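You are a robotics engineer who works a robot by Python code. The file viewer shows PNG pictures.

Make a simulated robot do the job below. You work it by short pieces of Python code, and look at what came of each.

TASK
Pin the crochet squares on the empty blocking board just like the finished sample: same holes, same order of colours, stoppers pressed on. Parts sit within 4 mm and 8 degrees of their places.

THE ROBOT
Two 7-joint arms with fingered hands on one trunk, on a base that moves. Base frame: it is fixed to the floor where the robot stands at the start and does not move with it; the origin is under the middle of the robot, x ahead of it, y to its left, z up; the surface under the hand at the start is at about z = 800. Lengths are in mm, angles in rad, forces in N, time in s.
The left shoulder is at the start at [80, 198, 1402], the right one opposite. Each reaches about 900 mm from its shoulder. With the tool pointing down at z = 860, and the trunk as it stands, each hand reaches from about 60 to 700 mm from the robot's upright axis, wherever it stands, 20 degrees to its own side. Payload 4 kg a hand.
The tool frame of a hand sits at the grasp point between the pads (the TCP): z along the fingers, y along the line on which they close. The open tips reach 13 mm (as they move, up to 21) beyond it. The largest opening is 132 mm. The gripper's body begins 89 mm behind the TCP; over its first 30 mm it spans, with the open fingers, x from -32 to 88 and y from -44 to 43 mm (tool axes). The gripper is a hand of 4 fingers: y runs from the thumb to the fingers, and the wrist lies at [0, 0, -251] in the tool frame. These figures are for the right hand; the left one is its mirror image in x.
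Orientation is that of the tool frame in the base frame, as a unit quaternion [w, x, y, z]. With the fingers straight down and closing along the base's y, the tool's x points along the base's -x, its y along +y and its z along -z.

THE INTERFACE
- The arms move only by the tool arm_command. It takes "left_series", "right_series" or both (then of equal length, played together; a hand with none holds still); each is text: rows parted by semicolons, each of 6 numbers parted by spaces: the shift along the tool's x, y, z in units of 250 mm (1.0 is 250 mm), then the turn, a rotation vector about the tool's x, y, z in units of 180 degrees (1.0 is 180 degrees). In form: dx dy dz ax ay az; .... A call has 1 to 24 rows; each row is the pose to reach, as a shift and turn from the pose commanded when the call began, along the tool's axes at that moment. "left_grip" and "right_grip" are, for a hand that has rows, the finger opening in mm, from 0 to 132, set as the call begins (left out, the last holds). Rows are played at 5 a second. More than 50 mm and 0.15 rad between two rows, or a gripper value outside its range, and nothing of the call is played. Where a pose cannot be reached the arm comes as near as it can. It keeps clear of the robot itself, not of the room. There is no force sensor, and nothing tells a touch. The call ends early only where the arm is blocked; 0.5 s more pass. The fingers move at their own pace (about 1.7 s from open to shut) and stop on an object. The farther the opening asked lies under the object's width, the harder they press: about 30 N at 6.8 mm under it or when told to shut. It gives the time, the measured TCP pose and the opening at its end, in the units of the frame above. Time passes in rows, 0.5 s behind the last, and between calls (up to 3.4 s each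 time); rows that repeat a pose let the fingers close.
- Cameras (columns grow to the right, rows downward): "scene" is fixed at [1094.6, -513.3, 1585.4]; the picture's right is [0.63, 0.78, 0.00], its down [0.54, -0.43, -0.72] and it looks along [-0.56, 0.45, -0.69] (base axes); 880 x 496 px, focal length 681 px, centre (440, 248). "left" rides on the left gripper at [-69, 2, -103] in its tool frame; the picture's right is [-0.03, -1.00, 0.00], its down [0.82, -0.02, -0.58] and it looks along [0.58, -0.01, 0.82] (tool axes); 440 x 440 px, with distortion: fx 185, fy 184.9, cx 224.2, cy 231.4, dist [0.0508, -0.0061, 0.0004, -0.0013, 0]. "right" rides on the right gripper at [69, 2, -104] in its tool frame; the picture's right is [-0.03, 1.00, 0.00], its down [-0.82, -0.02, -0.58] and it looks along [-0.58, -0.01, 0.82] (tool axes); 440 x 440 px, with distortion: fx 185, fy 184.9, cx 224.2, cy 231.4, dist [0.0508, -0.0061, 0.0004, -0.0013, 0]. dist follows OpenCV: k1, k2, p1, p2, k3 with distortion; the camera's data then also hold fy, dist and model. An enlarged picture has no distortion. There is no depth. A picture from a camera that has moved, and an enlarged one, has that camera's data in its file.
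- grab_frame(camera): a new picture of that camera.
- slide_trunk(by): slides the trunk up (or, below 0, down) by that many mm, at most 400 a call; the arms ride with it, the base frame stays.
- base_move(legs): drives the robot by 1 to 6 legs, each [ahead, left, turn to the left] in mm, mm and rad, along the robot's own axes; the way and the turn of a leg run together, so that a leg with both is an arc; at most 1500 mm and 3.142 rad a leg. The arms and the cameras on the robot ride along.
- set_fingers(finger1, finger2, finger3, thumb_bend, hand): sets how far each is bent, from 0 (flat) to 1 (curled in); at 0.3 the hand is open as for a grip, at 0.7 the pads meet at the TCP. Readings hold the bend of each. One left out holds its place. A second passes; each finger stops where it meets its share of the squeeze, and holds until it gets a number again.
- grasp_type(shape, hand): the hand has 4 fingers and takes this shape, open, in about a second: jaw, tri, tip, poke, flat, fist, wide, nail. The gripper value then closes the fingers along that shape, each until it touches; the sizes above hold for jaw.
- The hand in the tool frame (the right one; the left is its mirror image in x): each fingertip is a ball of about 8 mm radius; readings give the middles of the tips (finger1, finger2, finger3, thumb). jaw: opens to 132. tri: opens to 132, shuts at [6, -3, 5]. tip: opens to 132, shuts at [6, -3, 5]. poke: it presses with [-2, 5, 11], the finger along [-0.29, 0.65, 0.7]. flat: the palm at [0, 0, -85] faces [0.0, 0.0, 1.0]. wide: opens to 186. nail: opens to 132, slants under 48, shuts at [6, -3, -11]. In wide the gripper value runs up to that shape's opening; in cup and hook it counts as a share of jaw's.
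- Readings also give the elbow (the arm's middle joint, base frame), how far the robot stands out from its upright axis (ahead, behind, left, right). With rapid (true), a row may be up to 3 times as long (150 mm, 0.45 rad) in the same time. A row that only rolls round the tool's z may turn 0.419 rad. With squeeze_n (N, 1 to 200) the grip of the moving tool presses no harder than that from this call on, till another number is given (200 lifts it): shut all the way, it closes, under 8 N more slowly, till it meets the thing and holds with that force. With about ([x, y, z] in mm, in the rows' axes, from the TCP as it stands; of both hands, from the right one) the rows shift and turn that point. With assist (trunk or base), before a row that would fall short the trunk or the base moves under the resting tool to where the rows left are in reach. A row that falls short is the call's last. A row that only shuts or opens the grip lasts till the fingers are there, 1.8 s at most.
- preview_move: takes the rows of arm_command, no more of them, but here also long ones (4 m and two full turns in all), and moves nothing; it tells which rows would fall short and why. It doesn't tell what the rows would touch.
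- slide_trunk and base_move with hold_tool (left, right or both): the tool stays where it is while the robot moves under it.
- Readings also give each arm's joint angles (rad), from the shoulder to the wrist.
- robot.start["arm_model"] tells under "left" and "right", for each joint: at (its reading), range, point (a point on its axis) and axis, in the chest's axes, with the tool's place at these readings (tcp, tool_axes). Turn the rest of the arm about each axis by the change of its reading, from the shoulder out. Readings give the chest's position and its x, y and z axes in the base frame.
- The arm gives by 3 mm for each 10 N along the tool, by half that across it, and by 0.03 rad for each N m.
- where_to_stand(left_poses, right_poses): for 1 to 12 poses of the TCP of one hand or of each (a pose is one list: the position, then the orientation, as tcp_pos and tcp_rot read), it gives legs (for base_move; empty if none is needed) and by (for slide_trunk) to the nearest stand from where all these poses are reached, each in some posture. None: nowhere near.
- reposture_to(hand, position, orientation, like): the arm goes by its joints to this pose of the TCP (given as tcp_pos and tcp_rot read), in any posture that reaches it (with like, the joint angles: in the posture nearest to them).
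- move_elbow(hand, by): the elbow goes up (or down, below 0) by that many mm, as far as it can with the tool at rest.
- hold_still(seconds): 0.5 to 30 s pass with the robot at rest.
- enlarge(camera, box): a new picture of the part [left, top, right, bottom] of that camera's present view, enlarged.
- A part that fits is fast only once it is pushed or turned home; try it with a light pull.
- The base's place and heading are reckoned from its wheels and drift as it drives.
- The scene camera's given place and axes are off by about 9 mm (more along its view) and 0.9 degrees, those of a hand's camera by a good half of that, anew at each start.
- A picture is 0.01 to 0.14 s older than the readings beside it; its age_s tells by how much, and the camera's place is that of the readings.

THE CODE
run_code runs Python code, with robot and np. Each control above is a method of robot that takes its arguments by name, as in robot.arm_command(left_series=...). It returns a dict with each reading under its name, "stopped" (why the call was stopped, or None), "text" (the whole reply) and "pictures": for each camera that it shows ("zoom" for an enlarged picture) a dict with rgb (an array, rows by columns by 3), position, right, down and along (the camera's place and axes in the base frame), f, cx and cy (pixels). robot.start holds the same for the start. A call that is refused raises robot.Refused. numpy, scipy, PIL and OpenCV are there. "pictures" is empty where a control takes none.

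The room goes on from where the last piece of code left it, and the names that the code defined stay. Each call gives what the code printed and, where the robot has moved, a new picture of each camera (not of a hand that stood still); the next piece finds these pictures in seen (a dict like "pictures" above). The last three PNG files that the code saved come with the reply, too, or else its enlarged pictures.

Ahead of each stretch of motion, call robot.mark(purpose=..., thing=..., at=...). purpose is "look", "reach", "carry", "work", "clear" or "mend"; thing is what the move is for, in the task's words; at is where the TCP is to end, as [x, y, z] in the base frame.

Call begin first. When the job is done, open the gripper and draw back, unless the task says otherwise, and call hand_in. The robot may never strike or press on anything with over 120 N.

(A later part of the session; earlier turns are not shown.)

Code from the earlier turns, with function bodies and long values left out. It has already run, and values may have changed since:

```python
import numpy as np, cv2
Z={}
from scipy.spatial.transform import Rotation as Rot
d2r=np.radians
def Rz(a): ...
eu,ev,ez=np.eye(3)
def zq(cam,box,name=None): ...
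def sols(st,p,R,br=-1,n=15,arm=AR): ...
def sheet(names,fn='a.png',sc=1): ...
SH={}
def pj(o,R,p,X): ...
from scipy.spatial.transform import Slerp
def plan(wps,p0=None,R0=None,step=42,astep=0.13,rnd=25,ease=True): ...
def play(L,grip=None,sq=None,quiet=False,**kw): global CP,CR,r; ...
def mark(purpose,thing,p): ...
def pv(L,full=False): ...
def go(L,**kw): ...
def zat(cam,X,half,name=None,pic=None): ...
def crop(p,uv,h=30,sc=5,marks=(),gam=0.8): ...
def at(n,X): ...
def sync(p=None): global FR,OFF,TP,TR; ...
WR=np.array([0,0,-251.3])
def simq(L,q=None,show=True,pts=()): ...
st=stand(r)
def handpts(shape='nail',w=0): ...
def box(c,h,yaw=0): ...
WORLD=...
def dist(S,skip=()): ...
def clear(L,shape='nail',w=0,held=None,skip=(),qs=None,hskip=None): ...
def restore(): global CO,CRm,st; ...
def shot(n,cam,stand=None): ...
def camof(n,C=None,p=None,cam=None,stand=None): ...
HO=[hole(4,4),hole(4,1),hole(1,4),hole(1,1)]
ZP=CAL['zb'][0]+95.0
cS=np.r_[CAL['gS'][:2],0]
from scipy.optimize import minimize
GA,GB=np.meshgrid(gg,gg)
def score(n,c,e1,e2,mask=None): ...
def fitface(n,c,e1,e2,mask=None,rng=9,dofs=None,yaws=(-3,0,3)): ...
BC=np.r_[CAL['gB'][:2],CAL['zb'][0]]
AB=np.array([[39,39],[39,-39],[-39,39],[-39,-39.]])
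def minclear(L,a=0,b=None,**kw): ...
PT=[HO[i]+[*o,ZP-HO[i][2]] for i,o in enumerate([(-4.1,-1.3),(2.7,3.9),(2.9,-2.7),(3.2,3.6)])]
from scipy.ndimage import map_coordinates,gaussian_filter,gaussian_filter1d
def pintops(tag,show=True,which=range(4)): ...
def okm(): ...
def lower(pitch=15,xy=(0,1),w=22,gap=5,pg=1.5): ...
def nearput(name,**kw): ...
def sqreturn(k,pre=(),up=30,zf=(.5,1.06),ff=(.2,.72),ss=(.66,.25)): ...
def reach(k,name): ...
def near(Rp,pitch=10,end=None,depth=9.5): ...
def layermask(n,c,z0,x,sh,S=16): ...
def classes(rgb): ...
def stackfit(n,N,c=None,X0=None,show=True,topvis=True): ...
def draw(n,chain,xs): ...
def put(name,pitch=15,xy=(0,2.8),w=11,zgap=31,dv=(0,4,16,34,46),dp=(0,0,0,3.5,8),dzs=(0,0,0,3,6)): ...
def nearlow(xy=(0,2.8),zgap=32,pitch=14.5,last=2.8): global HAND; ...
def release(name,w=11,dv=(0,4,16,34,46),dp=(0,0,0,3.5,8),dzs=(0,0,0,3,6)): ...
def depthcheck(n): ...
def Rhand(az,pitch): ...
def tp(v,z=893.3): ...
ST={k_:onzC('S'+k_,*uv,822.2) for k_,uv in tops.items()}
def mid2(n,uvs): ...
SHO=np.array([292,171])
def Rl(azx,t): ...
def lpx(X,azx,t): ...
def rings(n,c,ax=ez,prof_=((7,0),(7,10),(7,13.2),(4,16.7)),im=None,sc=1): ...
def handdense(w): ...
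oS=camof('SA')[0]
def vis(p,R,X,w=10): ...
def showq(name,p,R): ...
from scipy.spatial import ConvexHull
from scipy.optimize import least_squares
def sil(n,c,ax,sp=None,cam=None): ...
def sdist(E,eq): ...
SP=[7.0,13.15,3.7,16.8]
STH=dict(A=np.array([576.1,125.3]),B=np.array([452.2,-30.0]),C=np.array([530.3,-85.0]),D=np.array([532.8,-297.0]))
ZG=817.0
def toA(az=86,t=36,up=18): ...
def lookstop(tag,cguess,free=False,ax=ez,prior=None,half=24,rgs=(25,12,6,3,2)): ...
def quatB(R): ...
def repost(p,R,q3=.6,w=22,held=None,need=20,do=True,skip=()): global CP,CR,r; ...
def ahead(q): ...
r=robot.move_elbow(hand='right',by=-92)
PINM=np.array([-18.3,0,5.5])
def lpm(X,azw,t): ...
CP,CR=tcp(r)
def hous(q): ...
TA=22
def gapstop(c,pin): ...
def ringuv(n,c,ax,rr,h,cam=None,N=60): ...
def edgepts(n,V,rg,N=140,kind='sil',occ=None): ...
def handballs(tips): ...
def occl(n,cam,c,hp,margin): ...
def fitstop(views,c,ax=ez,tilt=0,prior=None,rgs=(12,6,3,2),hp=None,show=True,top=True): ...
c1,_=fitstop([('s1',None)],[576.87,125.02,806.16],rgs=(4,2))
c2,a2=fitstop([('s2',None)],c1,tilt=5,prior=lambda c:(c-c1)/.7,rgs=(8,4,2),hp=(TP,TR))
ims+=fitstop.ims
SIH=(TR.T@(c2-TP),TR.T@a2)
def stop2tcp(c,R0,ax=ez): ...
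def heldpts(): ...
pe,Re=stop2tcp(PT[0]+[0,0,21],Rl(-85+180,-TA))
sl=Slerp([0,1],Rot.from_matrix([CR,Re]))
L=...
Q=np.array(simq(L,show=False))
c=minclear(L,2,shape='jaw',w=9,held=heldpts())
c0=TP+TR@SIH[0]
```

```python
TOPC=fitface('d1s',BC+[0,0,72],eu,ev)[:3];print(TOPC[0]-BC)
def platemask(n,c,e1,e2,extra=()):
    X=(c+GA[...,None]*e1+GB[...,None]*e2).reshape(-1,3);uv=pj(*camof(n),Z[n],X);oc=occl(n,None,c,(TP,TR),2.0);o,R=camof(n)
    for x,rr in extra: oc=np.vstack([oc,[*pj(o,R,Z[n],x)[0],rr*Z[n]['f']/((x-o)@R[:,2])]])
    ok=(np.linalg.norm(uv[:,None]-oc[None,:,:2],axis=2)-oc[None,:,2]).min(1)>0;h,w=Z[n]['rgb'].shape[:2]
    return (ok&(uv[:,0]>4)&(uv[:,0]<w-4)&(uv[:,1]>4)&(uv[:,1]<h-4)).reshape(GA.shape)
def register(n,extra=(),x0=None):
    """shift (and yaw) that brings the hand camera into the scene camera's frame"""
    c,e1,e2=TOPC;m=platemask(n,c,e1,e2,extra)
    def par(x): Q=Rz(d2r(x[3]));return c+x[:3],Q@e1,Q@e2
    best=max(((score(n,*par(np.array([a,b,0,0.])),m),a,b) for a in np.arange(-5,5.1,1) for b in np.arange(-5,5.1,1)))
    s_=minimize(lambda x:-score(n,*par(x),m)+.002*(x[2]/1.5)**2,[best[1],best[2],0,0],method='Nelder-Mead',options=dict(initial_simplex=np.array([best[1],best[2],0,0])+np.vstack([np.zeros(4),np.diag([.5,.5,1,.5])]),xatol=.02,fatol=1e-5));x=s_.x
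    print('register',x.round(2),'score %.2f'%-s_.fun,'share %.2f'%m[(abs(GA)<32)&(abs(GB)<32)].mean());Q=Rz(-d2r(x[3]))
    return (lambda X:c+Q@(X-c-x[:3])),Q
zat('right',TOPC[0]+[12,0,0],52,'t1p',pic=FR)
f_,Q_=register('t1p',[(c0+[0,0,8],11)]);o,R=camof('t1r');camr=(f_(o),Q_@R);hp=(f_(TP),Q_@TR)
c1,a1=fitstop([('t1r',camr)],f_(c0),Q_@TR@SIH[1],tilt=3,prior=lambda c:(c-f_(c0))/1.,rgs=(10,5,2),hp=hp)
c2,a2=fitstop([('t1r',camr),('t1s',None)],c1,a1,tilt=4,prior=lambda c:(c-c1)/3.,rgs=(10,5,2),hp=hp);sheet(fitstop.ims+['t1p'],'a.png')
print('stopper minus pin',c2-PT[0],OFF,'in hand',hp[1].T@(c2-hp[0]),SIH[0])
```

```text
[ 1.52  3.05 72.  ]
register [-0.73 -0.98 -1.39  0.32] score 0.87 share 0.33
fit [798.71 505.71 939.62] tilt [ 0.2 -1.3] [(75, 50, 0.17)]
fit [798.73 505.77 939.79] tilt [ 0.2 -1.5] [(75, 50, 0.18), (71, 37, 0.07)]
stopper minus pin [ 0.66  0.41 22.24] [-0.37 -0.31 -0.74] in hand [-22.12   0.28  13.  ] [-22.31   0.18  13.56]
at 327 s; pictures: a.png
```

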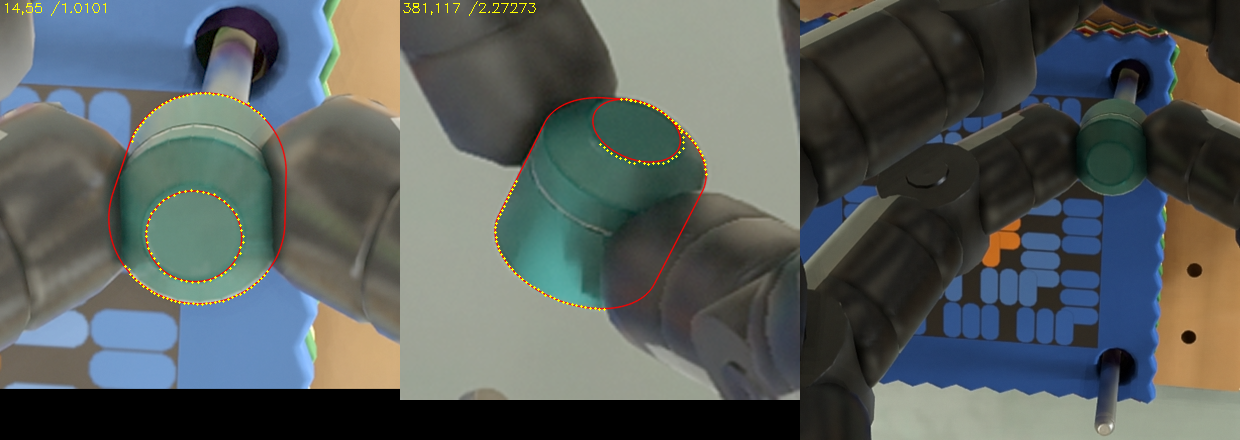

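```python
def meas_stop(i,tag='t1',reg=True):
    global SC_,SA_,SIH
    sync();c0=TP+TR@SIH[0];zat('scene',c0+[0,0,-5],41,tag+'s');zat('right',c0+[0,0,4],24,tag+'r',pic=FR);zat('right',TOPC[0]+(c0-TOPC[0])*[.3,.3,0],56,tag+'p',pic=FR)
    f_,Q_=register(tag+'p',[(c0+[0,0,8],11)]+[(x+[0,0,-4],9) for x in PT]) if reg else ((lambda X:X),np.eye(3))
    o,R=camof(tag+'r');camr=(f_(o),Q_@R);hp=(f_(TP),Q_@TR);meas_stop.cam=camr
    c1,a1=fitstop([(tag+'r',camr)],f_(c0),Q_@TR@SIH[1],tilt=3,prior=lambda c:(c-f_(c0))/1.,rgs=(10,5,2),hp=hp)
    SC_,SA_=fitstop([(tag+'r',camr),(tag+'s',None)],c1,a1,tilt=4,prior=lambda c:(c-c1)/3.,rgs=(10,5,2),hp=hp);sheet(fitstop.ims+[cv2.resize(crop(Z[tag+'s'],at(tag+'s',SC_),100,2,gam=.7),(400,400))],'a.png')
    SIH=(hp[1].T@(SC_-hp[0]),hp[1].T@SA_);d=SC_-PT[i];print('stopper minus pin',d.round(2),'OFF',OFF.round(1),'in hand',SIH[0].round(2));return d
d=c2-PT[0]
L=[(CP-np.r_[d[:2]*.8,(d[2]-2.5)*f],CR) for f in (.45,.85,1)];go(L);d=meas_stop(0)
```

```text
t 329.2 stop None cmd [797.03 520.21 940.05] err [ 1.48 -1.17 -0.65] ang [0.29 0.04 0.23] w 3.3 q [ 0.34  0.68  0.76  0.13  0.95 -1.77  0.89]
register [-0.25 -0.39 -1.26  0.42] score 0.89 share 0.39
fit [797.97 504.59 918.35] tilt [ 0.  -1.8] [(75, 50, 0.23)]
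fit [797.98 504.77 919.18] tilt [ 0.1 -1.8] [(74, 50, 0.26), (70, 37, 0.19)]
stopper minus pin [-0.09 -0.6   1.63] OFF [-0.2 -0.3 -1. ] in hand [-22.39   0.31  13.34]
at 329 s; pictures: scene, right, a.png
```

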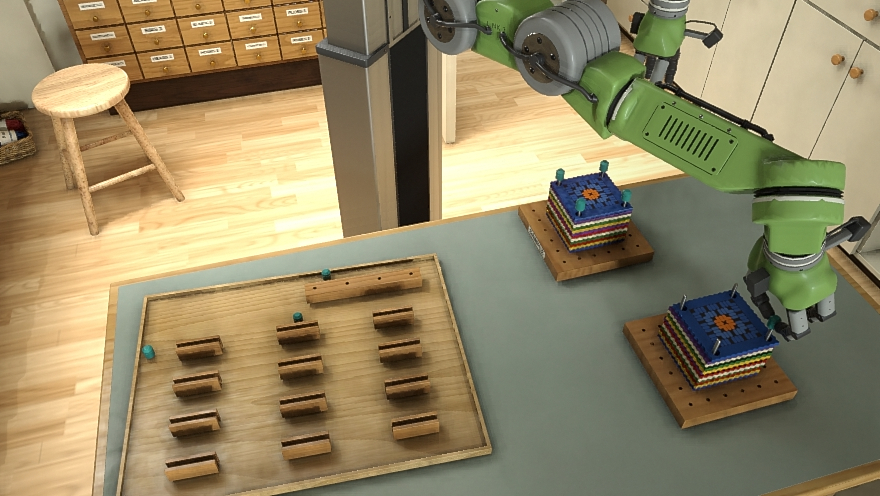

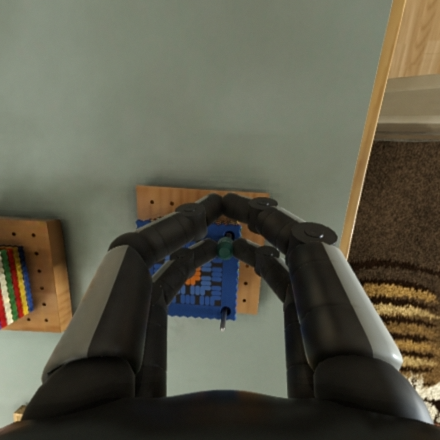

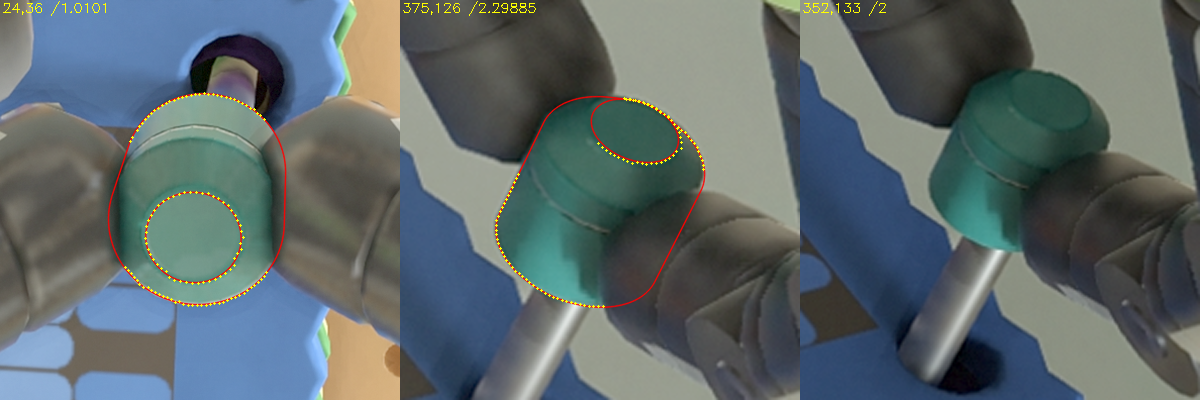

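```python
mark('work','stopper',CP-[0,0,12]);L=[(CP+[0,.4,-z],CR) for z in (2.5,5,7)];go(L);d=meas_stop(0)
```

```text
t 330.2 stop None cmd [797.03 520.61 933.05] err [-0.35 -0.82  0.25] ang [0.29 0.04 0.23] w 3.3 q [ 0.34  0.68  0.74  0.14  0.94 -1.76  0.89]
register [-0.36 -0.37 -1.53  0.32] score 0.90 share 0.42
fit [797.31 506.   913.15] tilt [-0.6 -1.6] [(76, 49, 0.33)]
fit [797.25 506.04 913.48] tilt [-0.4 -1.3] [(76, 50, 0.27), (72, 35, 0.26)]
stopper minus pin [-0.82  0.68 -4.07] OFF [-0.9  0.7  0. ] in hand [-22.55   0.18  13.33]
at 330 s; pictures: scene, right, a.png
```

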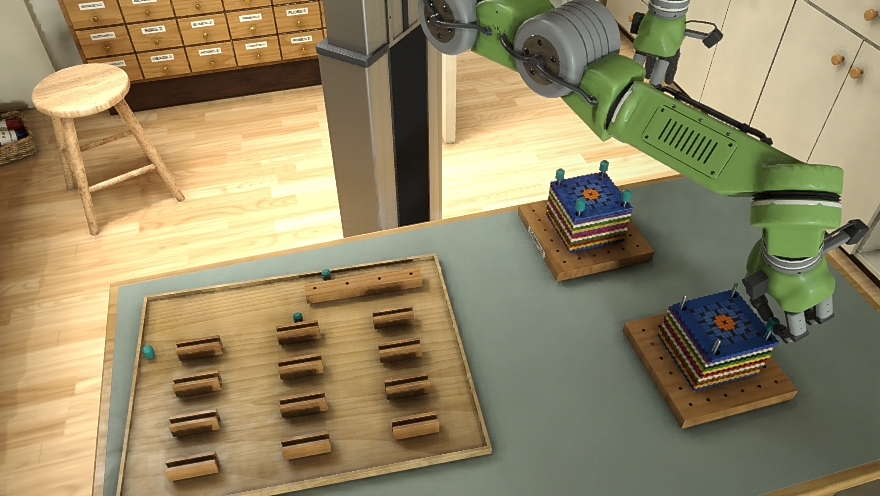

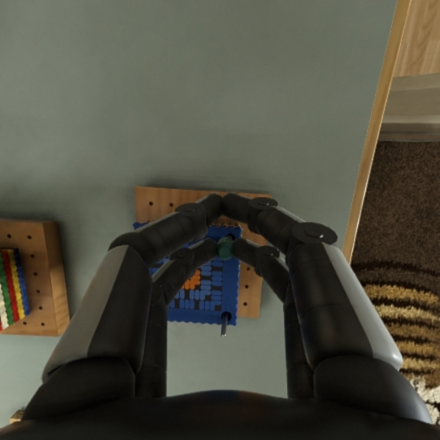

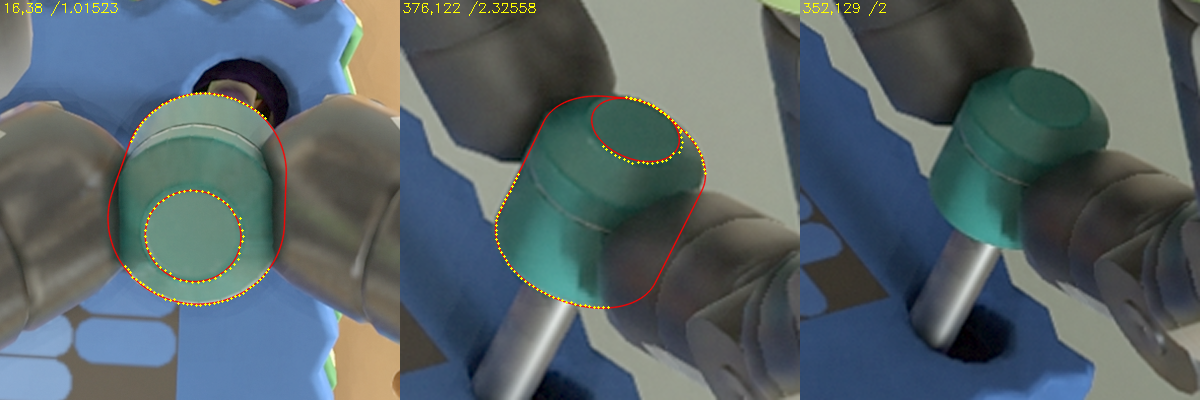

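```python
ZS=908.1
tgt=HO[0][:2]+[-.2,-1.2];dl=tgt-SC_[:2];dz=ZS-SC_[2];print(dl,dz)
L=[(CP+np.r_[dl*a*.9,z],CR) for a,z in ((.5,dz*.4),(1,dz*.8),(1,dz-1.5),(1,dz-4),(1,dz-4.5))];go(L,grip=0,sq=22);d=meas_stop(0);print('off nominal',SC_-HO[0])
```

```text
[ 1.32 -4.1 ] -5.383041629550917
t 331.4 stop None cmd [798.21 516.93 923.17] err [-0.95 -0.58  3.23] ang [ 2.81 -4.21  2.12] w 3.8 q [ 0.35  0.67  0.74  0.14  0.94 -1.75  0.87]
register [-1.21 -3.13 -1.63 -0.99] score 0.91 share 0.37
fit [796.94 503.7  907.35] tilt [-0.2 -1.2] [(62, 31, 0.22)]
fit [796.9  503.55 906.67] tilt [ 0.7 -2.7] [(63, 29, 0.51), (45, 21, 0.74)]
stopper minus pin [ -1.17  -1.81 -10.89] OFF [-2.6 -0.7  3. ] in hand [-23.41   0.06  12.89]
off nominal [-1.88  0.41 84.11]
at 331 s; pictures: scene, right, a.png
```

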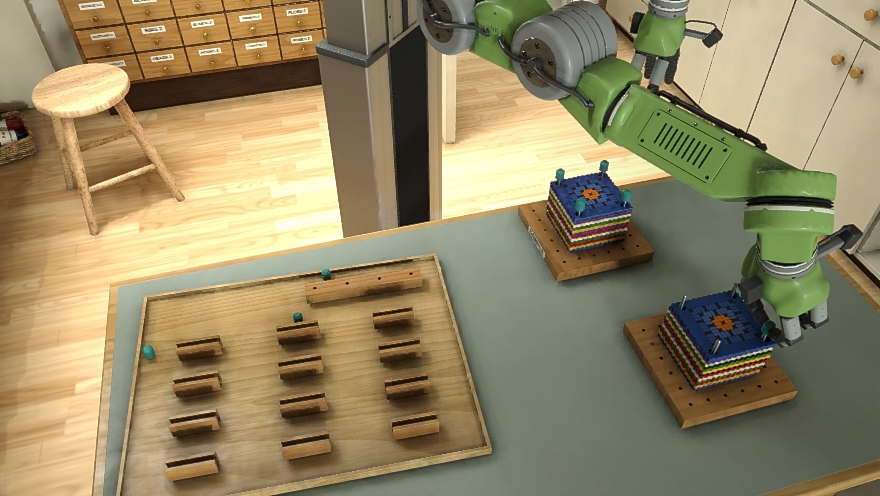

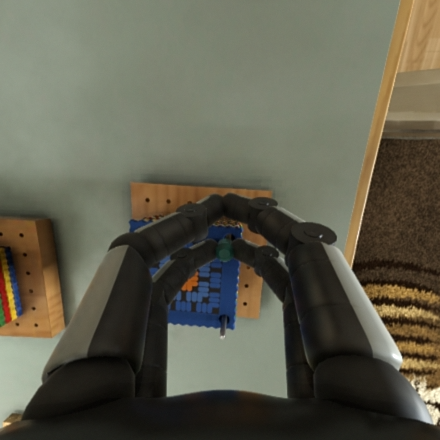

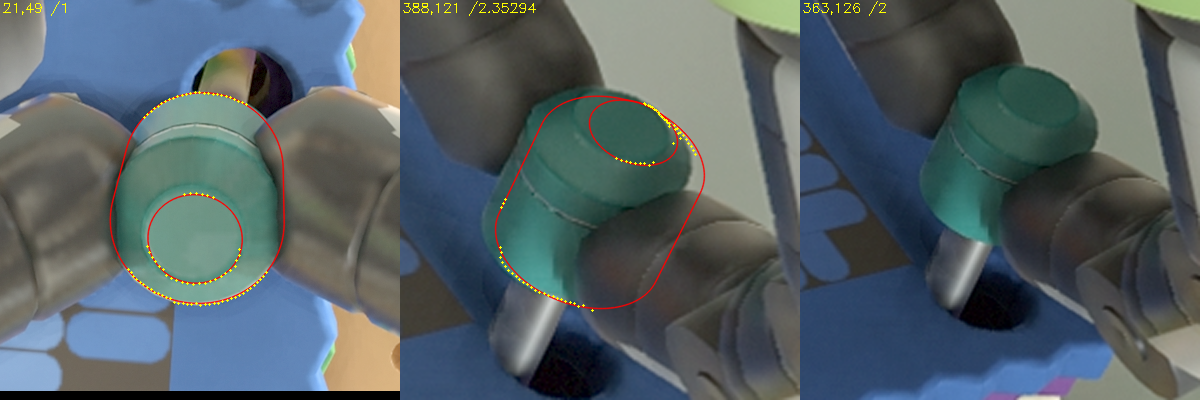

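```python
def topfix():
    global TOPC
    zat('scene',BC+[0,0,60],50,'d1s');TOPC=fitface('d1s',TOPC[0],TOPC[1],TOPC[2],rng=5)[:3];print('top square',(TOPC[0]-BC)[:2].round(1),'yaw %.1f'%np.degrees(np.arctan2(TOPC[1][1],TOPC[1][0])))
topfix();SIH=(np.array([-22.4,.2,12]),SIH[1]);d=meas_stop(0);print('off nominal',SC_-HO[0],r['right_fingertips'])
```

```text
top square [0.9 0.9] yaw -0.3
register [-0.56 -1.02 -1.72  0.4 ] score 0.90 share 0.39
fit [797.2  500.93 908.14] tilt [ 0.8 -1.8] [(64, 32, 0.39)]
fit [797.16 501.04 908.77] tilt [ 1.2 -1.2] [(63, 32, 0.34), (60, 31, 0.23)]
stopper minus pin [-0.91 -4.33 -8.78] OFF [-2.6 -0.7  3. ] in hand [-22.2    0.06  11.22]
off nominal [-1.61 -2.11 86.22] [[17.1, 4.0, 3.8], [-17.9, 9.7, 3.6], [-18.3, -11.7, 4.8], [18.3, -5.1, 3.7]]
at 331 s; pictures: a.png
```

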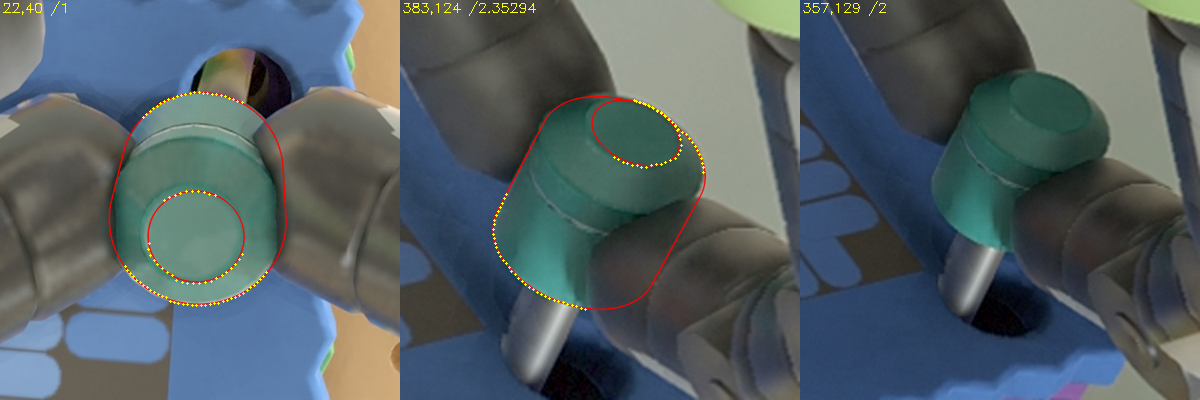

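```python
L=[(CP+[.4,.3,-z],CR) for z in (0,2,3.5)];go(L,grip=0,sq=45);topfix();SIH=(SIH[0]+SIH[1]*.7,SIH[1]);d=meas_stop(0);print('off nominal',SC_-HO[0],r['right_fingertips'])
```

```text
t 332.3 stop None cmd [798.61 517.23 919.67] err [ 0.98 -0.22  5.83] ang [-0.08 -4.33 -0.64] w 4.2 q [ 0.34  0.69  0.71  0.15  0.93 -1.74  0.86]
top square [0.9 0.8] yaw -0.3
register [-0.48 -1.68 -1.7   0.36] score 0.91 share 0.37
fit [798.17 501.43 908.5 ] tilt [ 0.8 -0.8] [(62, 30, 0.3)]
fit [798.18 501.51 908.88] tilt [ 0.8 -0.5] [(61, 30, 0.23), (57, 28, 0.13)]
stopper minus pin [ 0.11 -3.85 -8.68] OFF [-1.3 -1.   5. ] in hand [-21.7   -0.55   9.79]
off nominal [-0.6  -1.63 86.32] [[17.1, 4.0, 3.8], [-18.3, 9.0, 4.3], [-18.3, -11.7, 4.8], [18.1, -5.6, 2.4]]
at 332 s; pictures: scene, a.png
```

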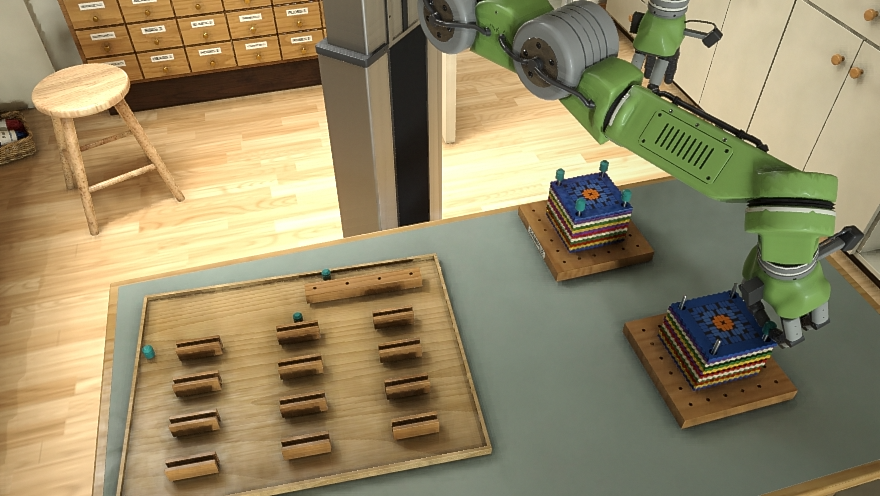

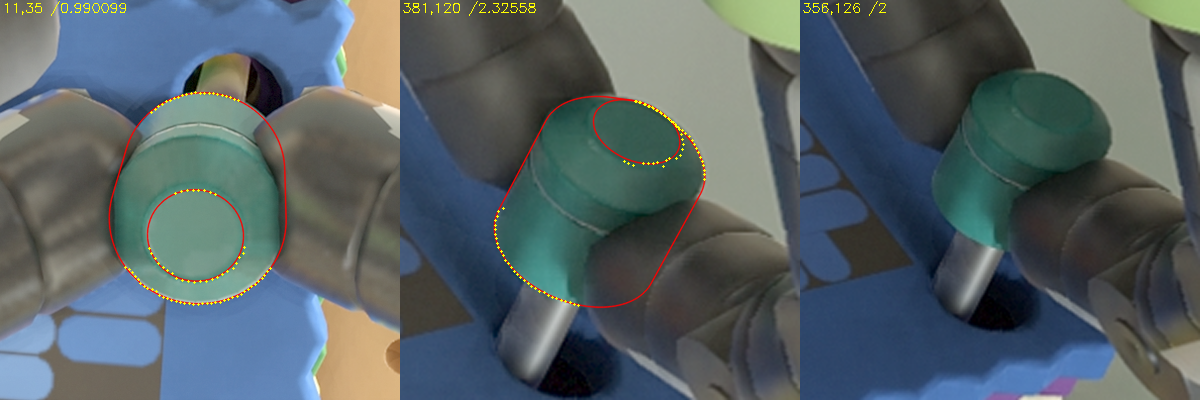

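```python
zat('scene',[469,407,900],41,'smp2');cs,e1,e2,sc=fitface('smp2',np.array([469,407,894.55]),eu,ev);print(cs,np.degrees(np.arctan2(e1[1],e1[0])),sc)
ims=[]
for a,b in AB:
    X=cs+e1*a+e2*b;c,_=fitstop([('smp2',None)],X+[0,0,13.8],prior=lambda c:(c-X)[:2]/.03,rgs=(10,6,4,4),top=False,show=False);print((c-X).round(2));ims+=fitstop.ims
sheet(ims,'a.png');print('mine',SC_[2]-TOPC[0][2])
```

```text
[467.65 408.17 894.55] 0.7231874627446857 0.9259500503540039
[ 0.01  0.01 12.24]
[-0.01 -0.01 12.2 ]
[ 0.    0.01 12.38]
[-0.   -0.01 12.32]
mine 14.321036988079527
at 332 s; pictures: a.png
```

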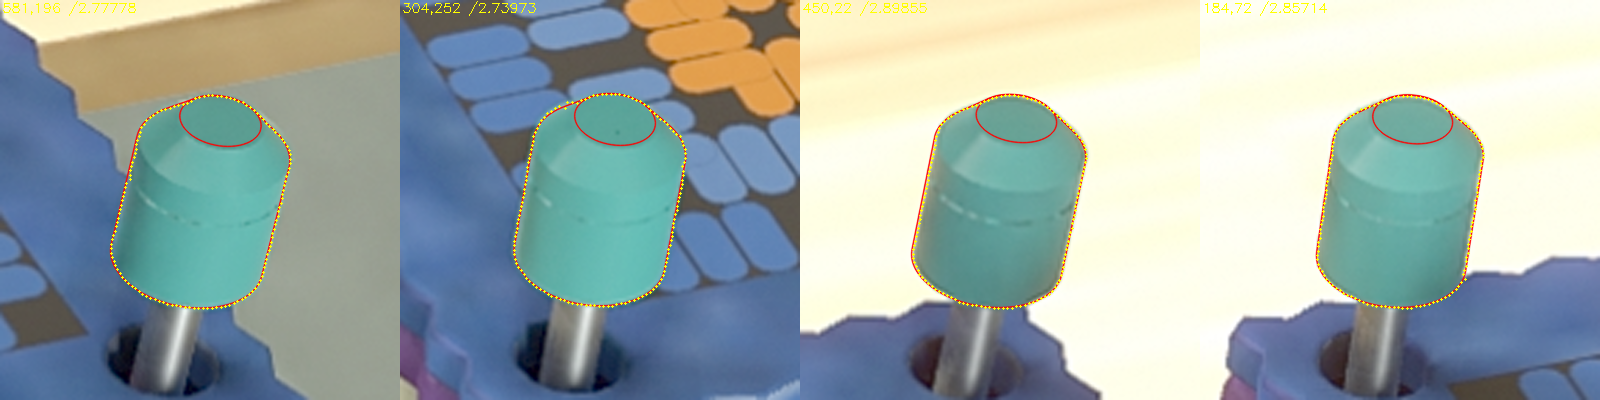

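```python
pintops('P1',which=(1,2,3),show=False)
zat('right',PT[1],12,'pp',pic=FR);o,R=camof('t1r');on,Rn=meas_stop.cam
cam=(on,Rn);uv=pj(*cam,Z['pp'],PT[1])[0];print(uv)
im=crop(Z['pp'],uv,100,4,[pj(*cam,Z['pp'],PT[1]+(PT[1]-oS)/abs(PT[1][2]-oS[2])*-h)[0] for h in (-2,-1,0,1,2)]);
# stack heights: corner of the top square against the board's holes (sample) and bottom square
zat('scene',[469+30,407-30,850],41,'smp3');zat('scene',BC+[30,-30,30],41,'my3')
sheet([im],'a.png');sheet(['smp3'],'b.png');sheet(['my3'],'c.png')
```

```text
pin tops [([0.2, 2.7], 0.96), ([3.7, -1.3], 0.62), ([-0.1, -0.0], 0.94)]
[222.37 224.16]
at 332 s; pictures: a.png, b.png, c.png
```

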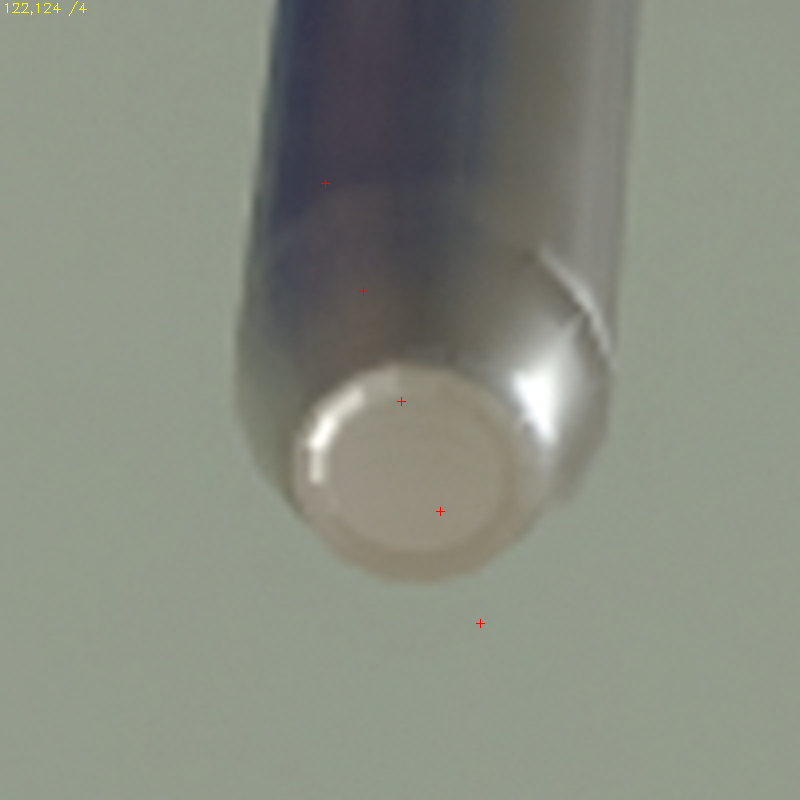

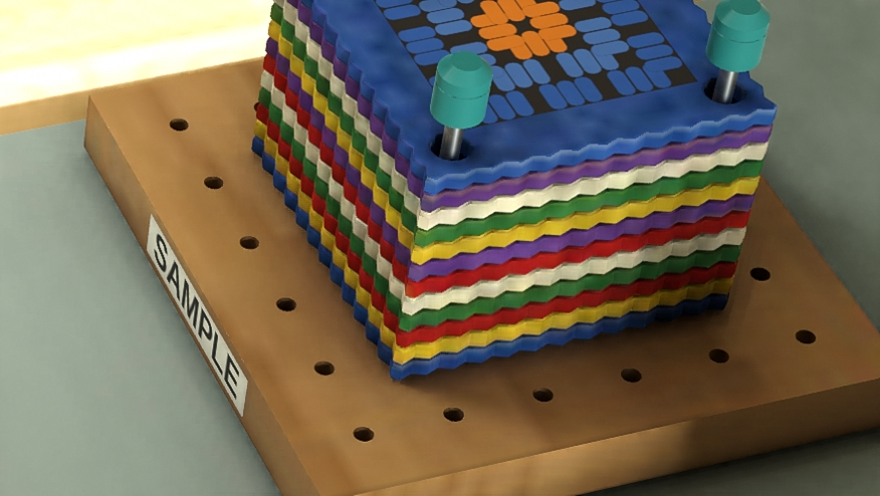

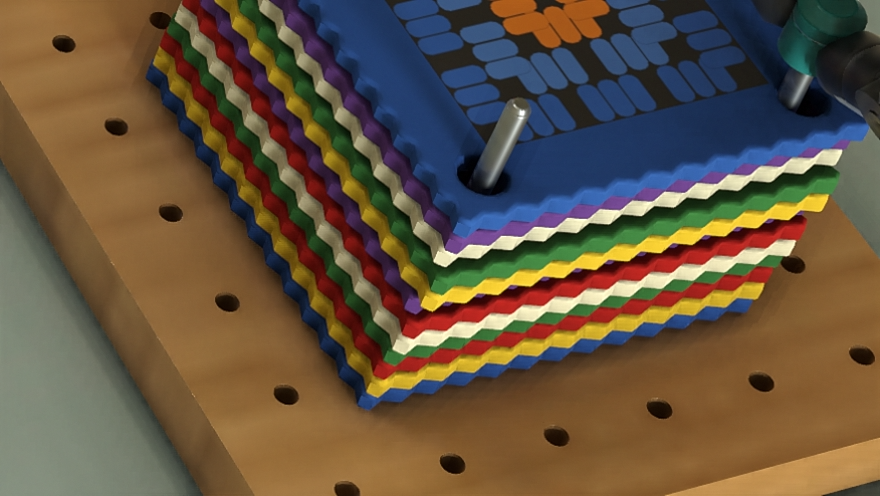

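```python
PT[2]=HO[2]+[-.4,.3,ZP-HO[2][2]]
for k_,ts in (('B',(18,22,26)),('C',(28,31,33,35))):
    for t in ts:
        p,R=lpm([*ST[k_][:2],ZG],-4,t);o=[]
        for w_ in (21,10):
            H=handpts('jaw',w_);o.append(dist(np.c_[p+H[:,:3]@R.T,H[:,3]],('st'+k_,'tray')))
        S=sols(st,p,R,-1,20);q=max(S,key=lambda q:q[2]);print(k_,t,o,(p+R@WR).round(),q.round(2),hous(q))
for i,t in ((1,22),(2,22),(1,32),(2,32),(3,32),(3,22)):
    X0=np.array([*HO[i][:2],ZP+3]);s=np.cross(ez,oS-X0);s/=np.linalg.norm(s);f=np.cross(s,ez)
    for az in (-90,-80,-70,-60):
        p,R=lpm(X0+[0,0,11.5],az,t)
        v=vis(p,R,[X0+[0,0,16.7],X0+s*7+[0,0,13],X0-s*7+[0,0,13],X0+f*7,X0+(f+s)*5,X0+(f-s)*5,X0-[0,0,3],X0-[0,0,14]],w=9)
        print('  pin',i,t,az,v.round(0),int(np.linalg.norm((p+R@WR)[:2]-SHO)))
```

```text
B 18 [(1, 'rimN', 18), (1, 'rimN', 18)] [ 511.  -31. 1067.] [ 1.52 -0.95  1.64  0.83  0.57 -2.19 -1.48] (73, -61)
B 22 [(1, 'rimN', 18), (1, 'rimN', 18)] [ 529.  -32. 1062.] [ 1.49 -0.88  1.64  0.74  0.59 -2.27 -1.4 ] (69, -68)
B 26 [(1, 'rimN', 18), (1, 'rimN', 18)] [ 545.  -34. 1056.] [ 1.46 -0.81  1.64  0.64  0.6  -2.33 -1.33] (66, -77)
C 28 [(-1, 'holder', 0), (0, 'holder', 0)] [ 632.  -89. 1052.] [ 1.43 -0.22  1.42  0.22  0.58 -2.31 -1.32] (74, -161)
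C 31 [(1, 'holder', 0), (1, 'holder', 0)] [ 644.  -90. 1047.] [ 1.42 -0.13  1.42  0.07  0.55 -2.29 -1.3 ] (76, -175)
C 33 [(2, 'holder', 0), (2, 'holder', 0)] [ 652.  -91. 1042.] [ 1.41 -0.1   1.31  0.18  0.61 -2.41 -1.23] (77, -180)
C 35 [(3, 'slotw2', 31), (2, 'slotw2', 31)] [ 660.  -91. 1038.] [ 1.4  -0.04  1.31  0.08  0.58 -2.38 -1.23] (78, -190)
  pin 1 22 -90 [ 4. -1. 10.  4. -1.  8.  2.  7.] 536
  pin 1 22 -80 [ 5. -2. 10.  6.  1.  9.  4.  9.] 549
  pin 1 22 -70 [ 6. -2.  7.  7.  3.  9.  6. 10.] 563
  pin 1 22 -60 [ 8. -2.  3.  9.  5.  8.  7. 12.] 577
  pin 2 22 -90 [ 5. -1.  9.  4.  0.  8.  3.  8.] 497
  pin 2 22 -80 [ 5. -2. 10.  6.  2.  9.  5. 10.] 510
  pin 2 22 -70 [ 5. -2.  9.  8.  3.  9.  6. 12.] 523
  pin 2 22 -60 [ 6. -2.  3.  9.  5.  8.  7. 13.] 537
  pin 1 32 -90 [-8. -9. -3.  4. -1.  6.  2.  7.] 524
  pin 1 32 -80 [-2. -4.  1.  6.  1.  9.  4.  9.] 544
  pin 1 32 -70 [-1. -2.  3.  7.  3.  9.  6. 10.] 565
  pin 1 32 -60 [ 4. -2. -3.  7.  4.  3.  5.  9.] 586
  pin 2 32 -90 [-4. -6.  3.  4. -0.  8.  3.  8.] 478
  pin 2 32 -80 [ 3. -2.  9.  6.  2.  9.  5. 10.] 497
  pin 2 32 -70 [ 5. -2.  7.  8.  3.  9.  6. 12.] 518
  pin 2 32 -60 [ 5. -2.  1.  9.  5.  8.  7. 13.] 539
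  pin 3 32 -90 [-8. -9. -2.  3. -1.  6.  2.  7.] 449
  pin 3 32 -80 [-2. -4.  3.  5.  1.  9.  4.  9.] 469
  pin 3 32 -70 [ 3. -2.  5.  7.  2.  9.  5. 10.] 490
  pin 3 32 -60 [ 5. -2.  4.  8.  4.  8.  7. 12.] 511
  pin 3 22 -90 [ 3. -1.  9.  3. -1.  7.  2.  7.] 463
  pin 3 22 -80 [ 5. -1. 10.  5.  1.  9.  4.  9.] 476
  pin 3 22 -70 [ 5. -2. 11.  7.  2.  9.  5. 10.] 490
  pin 3 22 -60 [ 6. -2.  5.  8.  4.  8.  7. 12.] 503
at 332 s; pictures: none, as the robot has not moved
```

```python
WORLD['bp0']=box([*HO[0][:2],875],[7,7,50],0)
mark('clear','stopper',CP+[0,0,35]);go([(CP+[0,0,4.5],CR)],quiet=True)
TC=33.5;ph,Rh=lpm([*STH['C']-[.5,0],ZG+22],-4,TC);sl=Slerp([0,1],Rot.from_matrix([CR,Rh]))
pre=[(CP+[0,0,z],CR) for z in (1,6)]
L=pre+plan([(CP+[0,-3,44],CR,22),(np.array([700,250,965]),sl(.4).as_matrix(),120),(ph+[10,25,36],Rh,25),(ph,Rh)],p0=pre[-1][0],step=47)
Q=np.array(simq(L,show=False));print([hous(q) for q in Q],Q[-1],len(L));c=minclear(L,3,shape='jaw',w=22);print(c,clear(L[:4],shape='jaw',w=22),pv(L))
assert c[0]>=8 and min(hous(q)[0] for q in Q)>=26
mark('reach','stopper',L[-1][0]);go(L,grip=22);restore()
def lookstop(tag,cguess,prior=None,half=24,rgs=(25,12,6,3,2)):
    sync();zat('right',np.array(cguess)+[0,0,8],half,tag,pic=FR)
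    c,a=fitstop([(tag,None)],cguess,prior=prior or (lambda c:[(c[2]-805.7)*.2]),rgs=rgs,top=False,hp=(TP,TR),show=False)
    return fitstop([(tag,None)],c,prior=prior or (lambda c:[(c[2]-805.7)*.2]),rgs=(3,2),hp=(TP,TR))
cS,_=lookstop('s1',[*STH['C'],805.7]);d=gapstop(cS,PINM);print(OFF);ims=fitstop.ims
topfix();pintops('P1',which=(1,2,3),show=False);sheet(ims,'a.png');sheet(['P1'],'b.png')
```

```text
[(182, -234), (182, -234), (180, -234), (162, -232), (142, -229), (125, -225), (112, -221), (100, -215), (91, -208), (84, -203), (79, -197), (72, -186), (68, -178), (68, -173), (70, -174), (72, -173), (73, -169), (76, -177), (77, -181)] [ 1.41 -0.1   1.17  0.47  0.87 -2.76 -1.  ] 19
(11, 'stC') [(3, 'bp0'), (3, 'bp0'), (14, 'bp0'), (33, 'bp0')] right hand would fall short: row 12, 13, 14, 15 (row 12: joint 4, 6 at its end (1 is at the shoulder); short by 12.0 mm and 0.035 rad; another posture of the arm reaches the last pose; with assist the robot looks for a place from which the rows are in reach)
Traceback (most recent call last):
  File "code212", line 8, in <module>
    mark('reach','stopper',L[-1][0]);go(L,grip=22);restore()
                                     ~~^^^^^^^^^^^
  File "code31", line 8, in go
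    if 'every row' not in t: raise RuntimeError(t)
                             ^^^^^^^^^^^^^^^^^^^^^
RuntimeError: right hand would fall short: row 12, 13, 14, 15 (row 12: joint 4, 6 at its end (1 is at the shoulder); short by 12.0 mm and 0.035 rad; another posture of the arm reaches the last pose; with assist the robot looks for a place from which the rows are in reach)
at 333 s; pictures: scene
```

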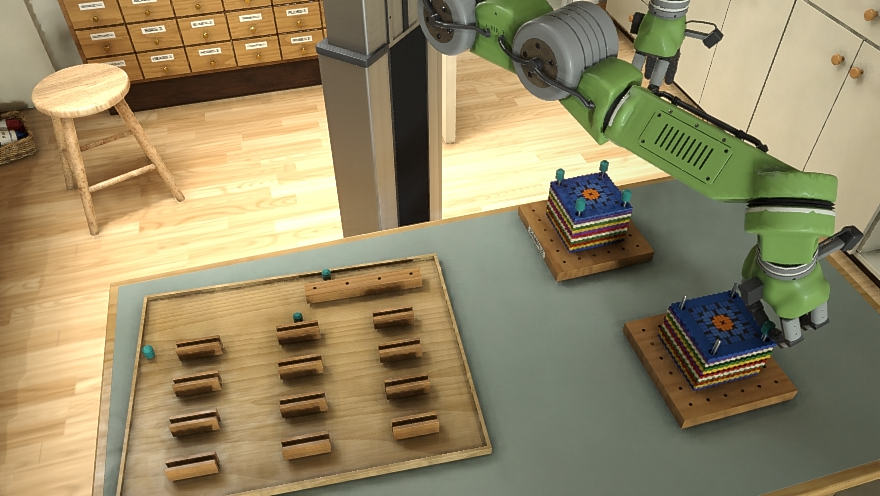

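```python
def Rm(azw,t): return Rl(azw+180,-t)
pre=[(CP+[0,0,z],CR) for z in (1,6)]
def search(makers,a=3,need=8,w=22,held=None):
    C=[]
    for par,L in makers:
        Q=np.array(simq(L,show=False));c=minclear(L,a,shape='jaw',w=w,held=held);cm=min(c[0],c[2] if held is not None else 99)
        if cm>=need and min(hous(q)[0] for q in Q)>=26: C.append((len(L)*.02+max(2.5,np.abs(Q[:,5]).max())-.005*min(cm,20),par,L,c,np.abs(Q[:,5]).max()))
    C.sort(key=lambda x:x[0])
    for _,par,L,c,q6 in C[:5]:
        t=pv(L);print(par,len(L),c,round(q6,2),t[:90])
        if 'every row' in t: return L
    raise RuntimeError('no path')
L=search([((z2,t2,t3,z3),pre+plan([(CP+[0,-3,44],CR,22),(np.array([755,385,962]),Rm(-72,20),60),(np.array([650,130,z2]),Rm(-38,t2),100),(ph+[8,30,z3],Rm(-7,t3),25),(ph,Rh)],p0=pre[-1][0],step=47)) for z2 in (885,910) for t2 in (14,20) for t3 in (24,29) for z3 in (14,24)])
mark('reach','stopper',L[-1][0]);go(L,grip=22);restore()
def lookstop(tag,cguess,prior=None,half=24,rgs=(25,12,6,3,2)):
    sync();zat('right',np.array(cguess)+[0,0,8],half,tag,pic=FR)
    c,a=fitstop([(tag,None)],cguess,prior=prior or (lambda c:[(c[2]-805.7)*.2]),rgs=rgs,top=False,hp=(TP,TR),show=False)
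    return fitstop([(tag,None)],c,prior=prior or (lambda c:[(c[2]-805.7)*.2]),rgs=(3,2),hp=(TP,TR))
cS,_=lookstop('s1',[*STH['C'],805.7]);d=gapstop(cS,PINM);print(OFF);ims=fitstop.ims
topfix();pintops('P1',which=(1,2,3),show=False);sheet(ims,'a.png');sheet(['P1'],'b.png')
```

```text
(910, 14, 29, 24) 19 (11, 'stC') 2.83 every row is in reach
t 337.8 stop None cmd [517.61 -84.15 853.69] err [-0.81 -2.07  3.81] ang [-0.16 -0.41 -1.4 ] w 20.6 q [ 1.41 -0.11  1.28  0.32  0.76 -2.62 -1.1 ]
fit [531.36 -82.84 804.66] tilt [0. 0.] [(139, 50, 0.21)]
stopper grip point minus pinch [  1.71   3.6  -26.2 ] in tool [-15.7    3.73  21.02]
[-0.12 -1.42  3.38]
top square [0.7 0.3] yaw -0.6
pin tops [([0.2, 2.7], 0.97), ([-0.4, 0.1], 0.94), ([-0.1, 0.0], 0.95)]
at 338 s; pictures: scene, right, a.png, b.png
```

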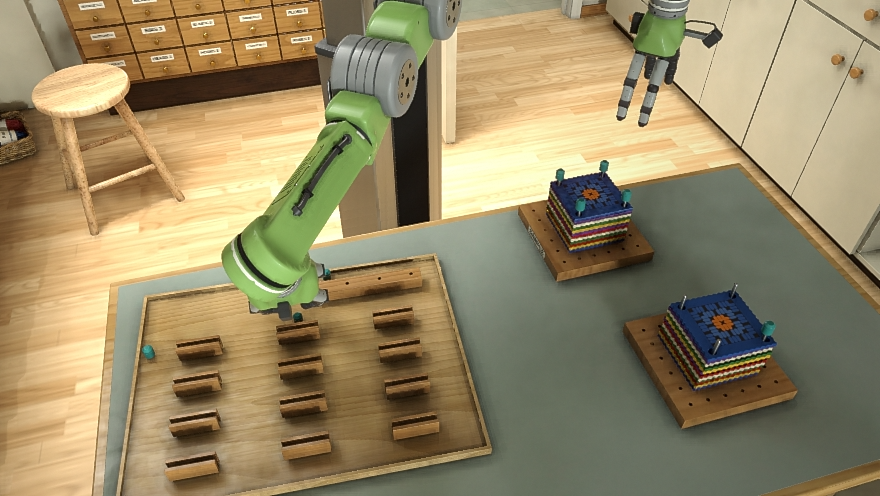

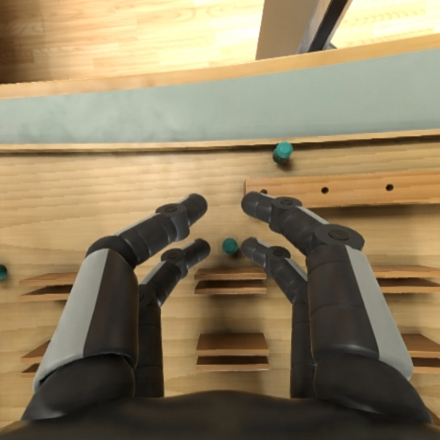

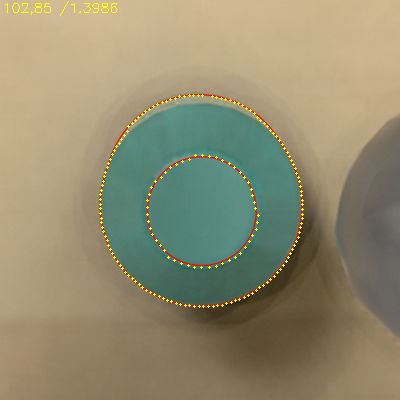

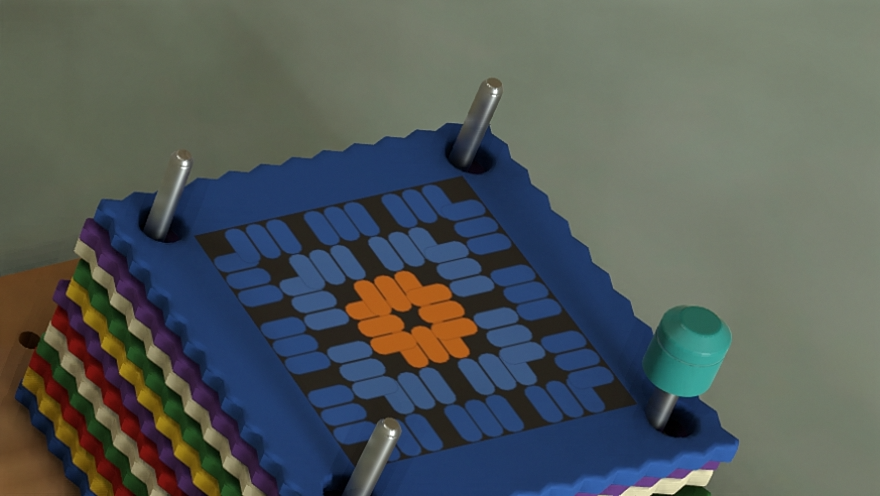

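```python
def placed(i,n='P1'):
    X=np.r_[HO[i][:2],908.7];c,a=fitstop([(n,None)],X,prior=lambda c:[(c[2]-908.7)/.05],rgs=(40,25,12,6,4),top=False,tilt=0,show=False);c,a=fitstop([(n,None)],c,prior=lambda c:[(c[2]-908.7)/.05],rgs=(4,4),tilt=2,top=False,show=False)
    print('stopper',i,'off',(c-X)[:2].round(1),'tilt',np.degrees(a[:2]).round(1));return c
placed(0);ims=fitstop.ims
L=[(CP+np.r_[(d[:2]-[.6,0])*.75*min(1,f*1.4),(d[2]+8.5)*f],CR) for f in (.55,1)];go(L)
cS,_=lookstop('s1',cS);d=gapstop(cS,PINM);print(OFF);sheet(ims+fitstop.ims,'a.png')
```

```text
stopper 0 off [-1.  -2.8] tilt [-0.6 -0.8]
t 338.6 stop None cmd [518.43 -81.44 835.99] err [-0.96 -1.23 -0.79] ang [-1.79  1.26  1.16] w 20.6 q [ 1.41 -0.1   1.2   0.36  0.71 -2.55 -1.14]
fit [530.27 -84.   805.48] tilt [0. 0.] [(113, 50, 0.21)]
stopper grip point minus pinch [ 1.26  0.08 -4.41] in tool [-3.48  0.18  2.99]
[-1.62 -1.72  0.09]
at 339 s; pictures: scene, right, a.png
```

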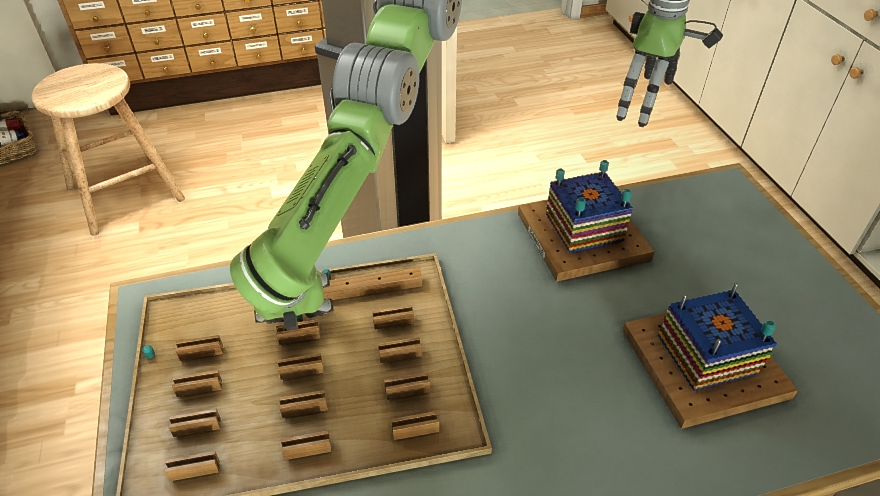

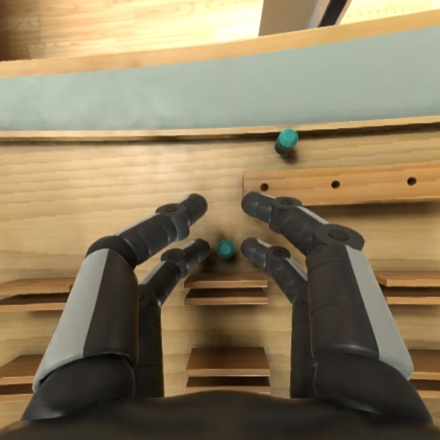

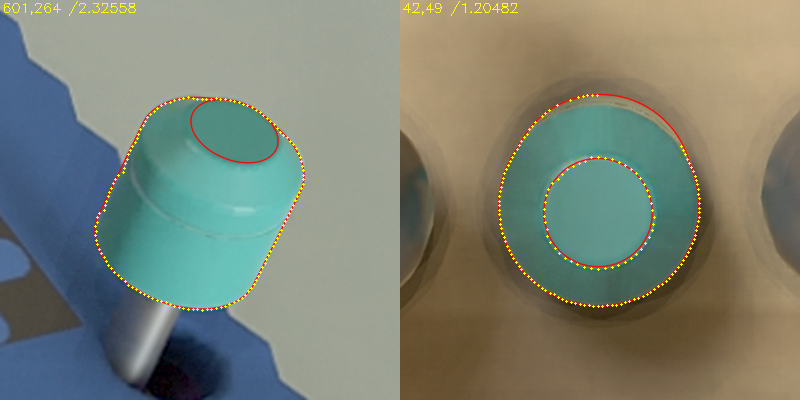

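```python
def grab(cS,pin,dv,lim=(1.7,1.6,1.8)):
    global SIH
    go([(CP+dv,CR)],quiet=True);c1,_=lookstop('s1',cS,rgs=(8,4,2));d=gapstop(c1,pin);ims=fitstop.ims
    if (np.abs(d)<lim).all():
        play([(CP,CR)]*2,grip=0,sq=10,quiet=True);print(r['right_fingertips']);T0=TP.copy();sync();c1=c1+TP-T0;zat('right',c1+[0,0,8],24,'s2',pic=FR)
        c2,a2=fitstop([('s2',None)],c1,tilt=4,prior=lambda c:(c-c1)/.6,rgs=(10,5,2),hp=(TP,TR));ims=ims+fitstop.ims;SIH=(TR.T@(c2-TP),TR.T@a2);gapstop(c2,pin);sheet(ims,'a.png');return True
    sheet(ims,'a.png');return False
ok=grab(cS,PINM,np.array([.6,0,-3.7]))
```

```text
fit [529.9  -83.34 805.47] tilt [0. 0.] [(118, 50, 0.12)]
stopper grip point minus pinch [ 1.12  0.1  -0.63] in tool [-1.27  0.18 -0.09]
[[18.0, 6.1, 3.9], [-18.6, 11.9, 5.3], [-17.8, -13.0, 6.4], [18.1, -5.2, 3.3]]
fit [531.67 -83.5  806.43] tilt [ 0.6 -0.9] [(51, 50, 0.18)]
stopper grip point minus pinch [ 1.93 -0.19 -0.58] in tool [-1.94 -0.05 -0.58]
at 341 s; pictures: scene, right, a.png
```

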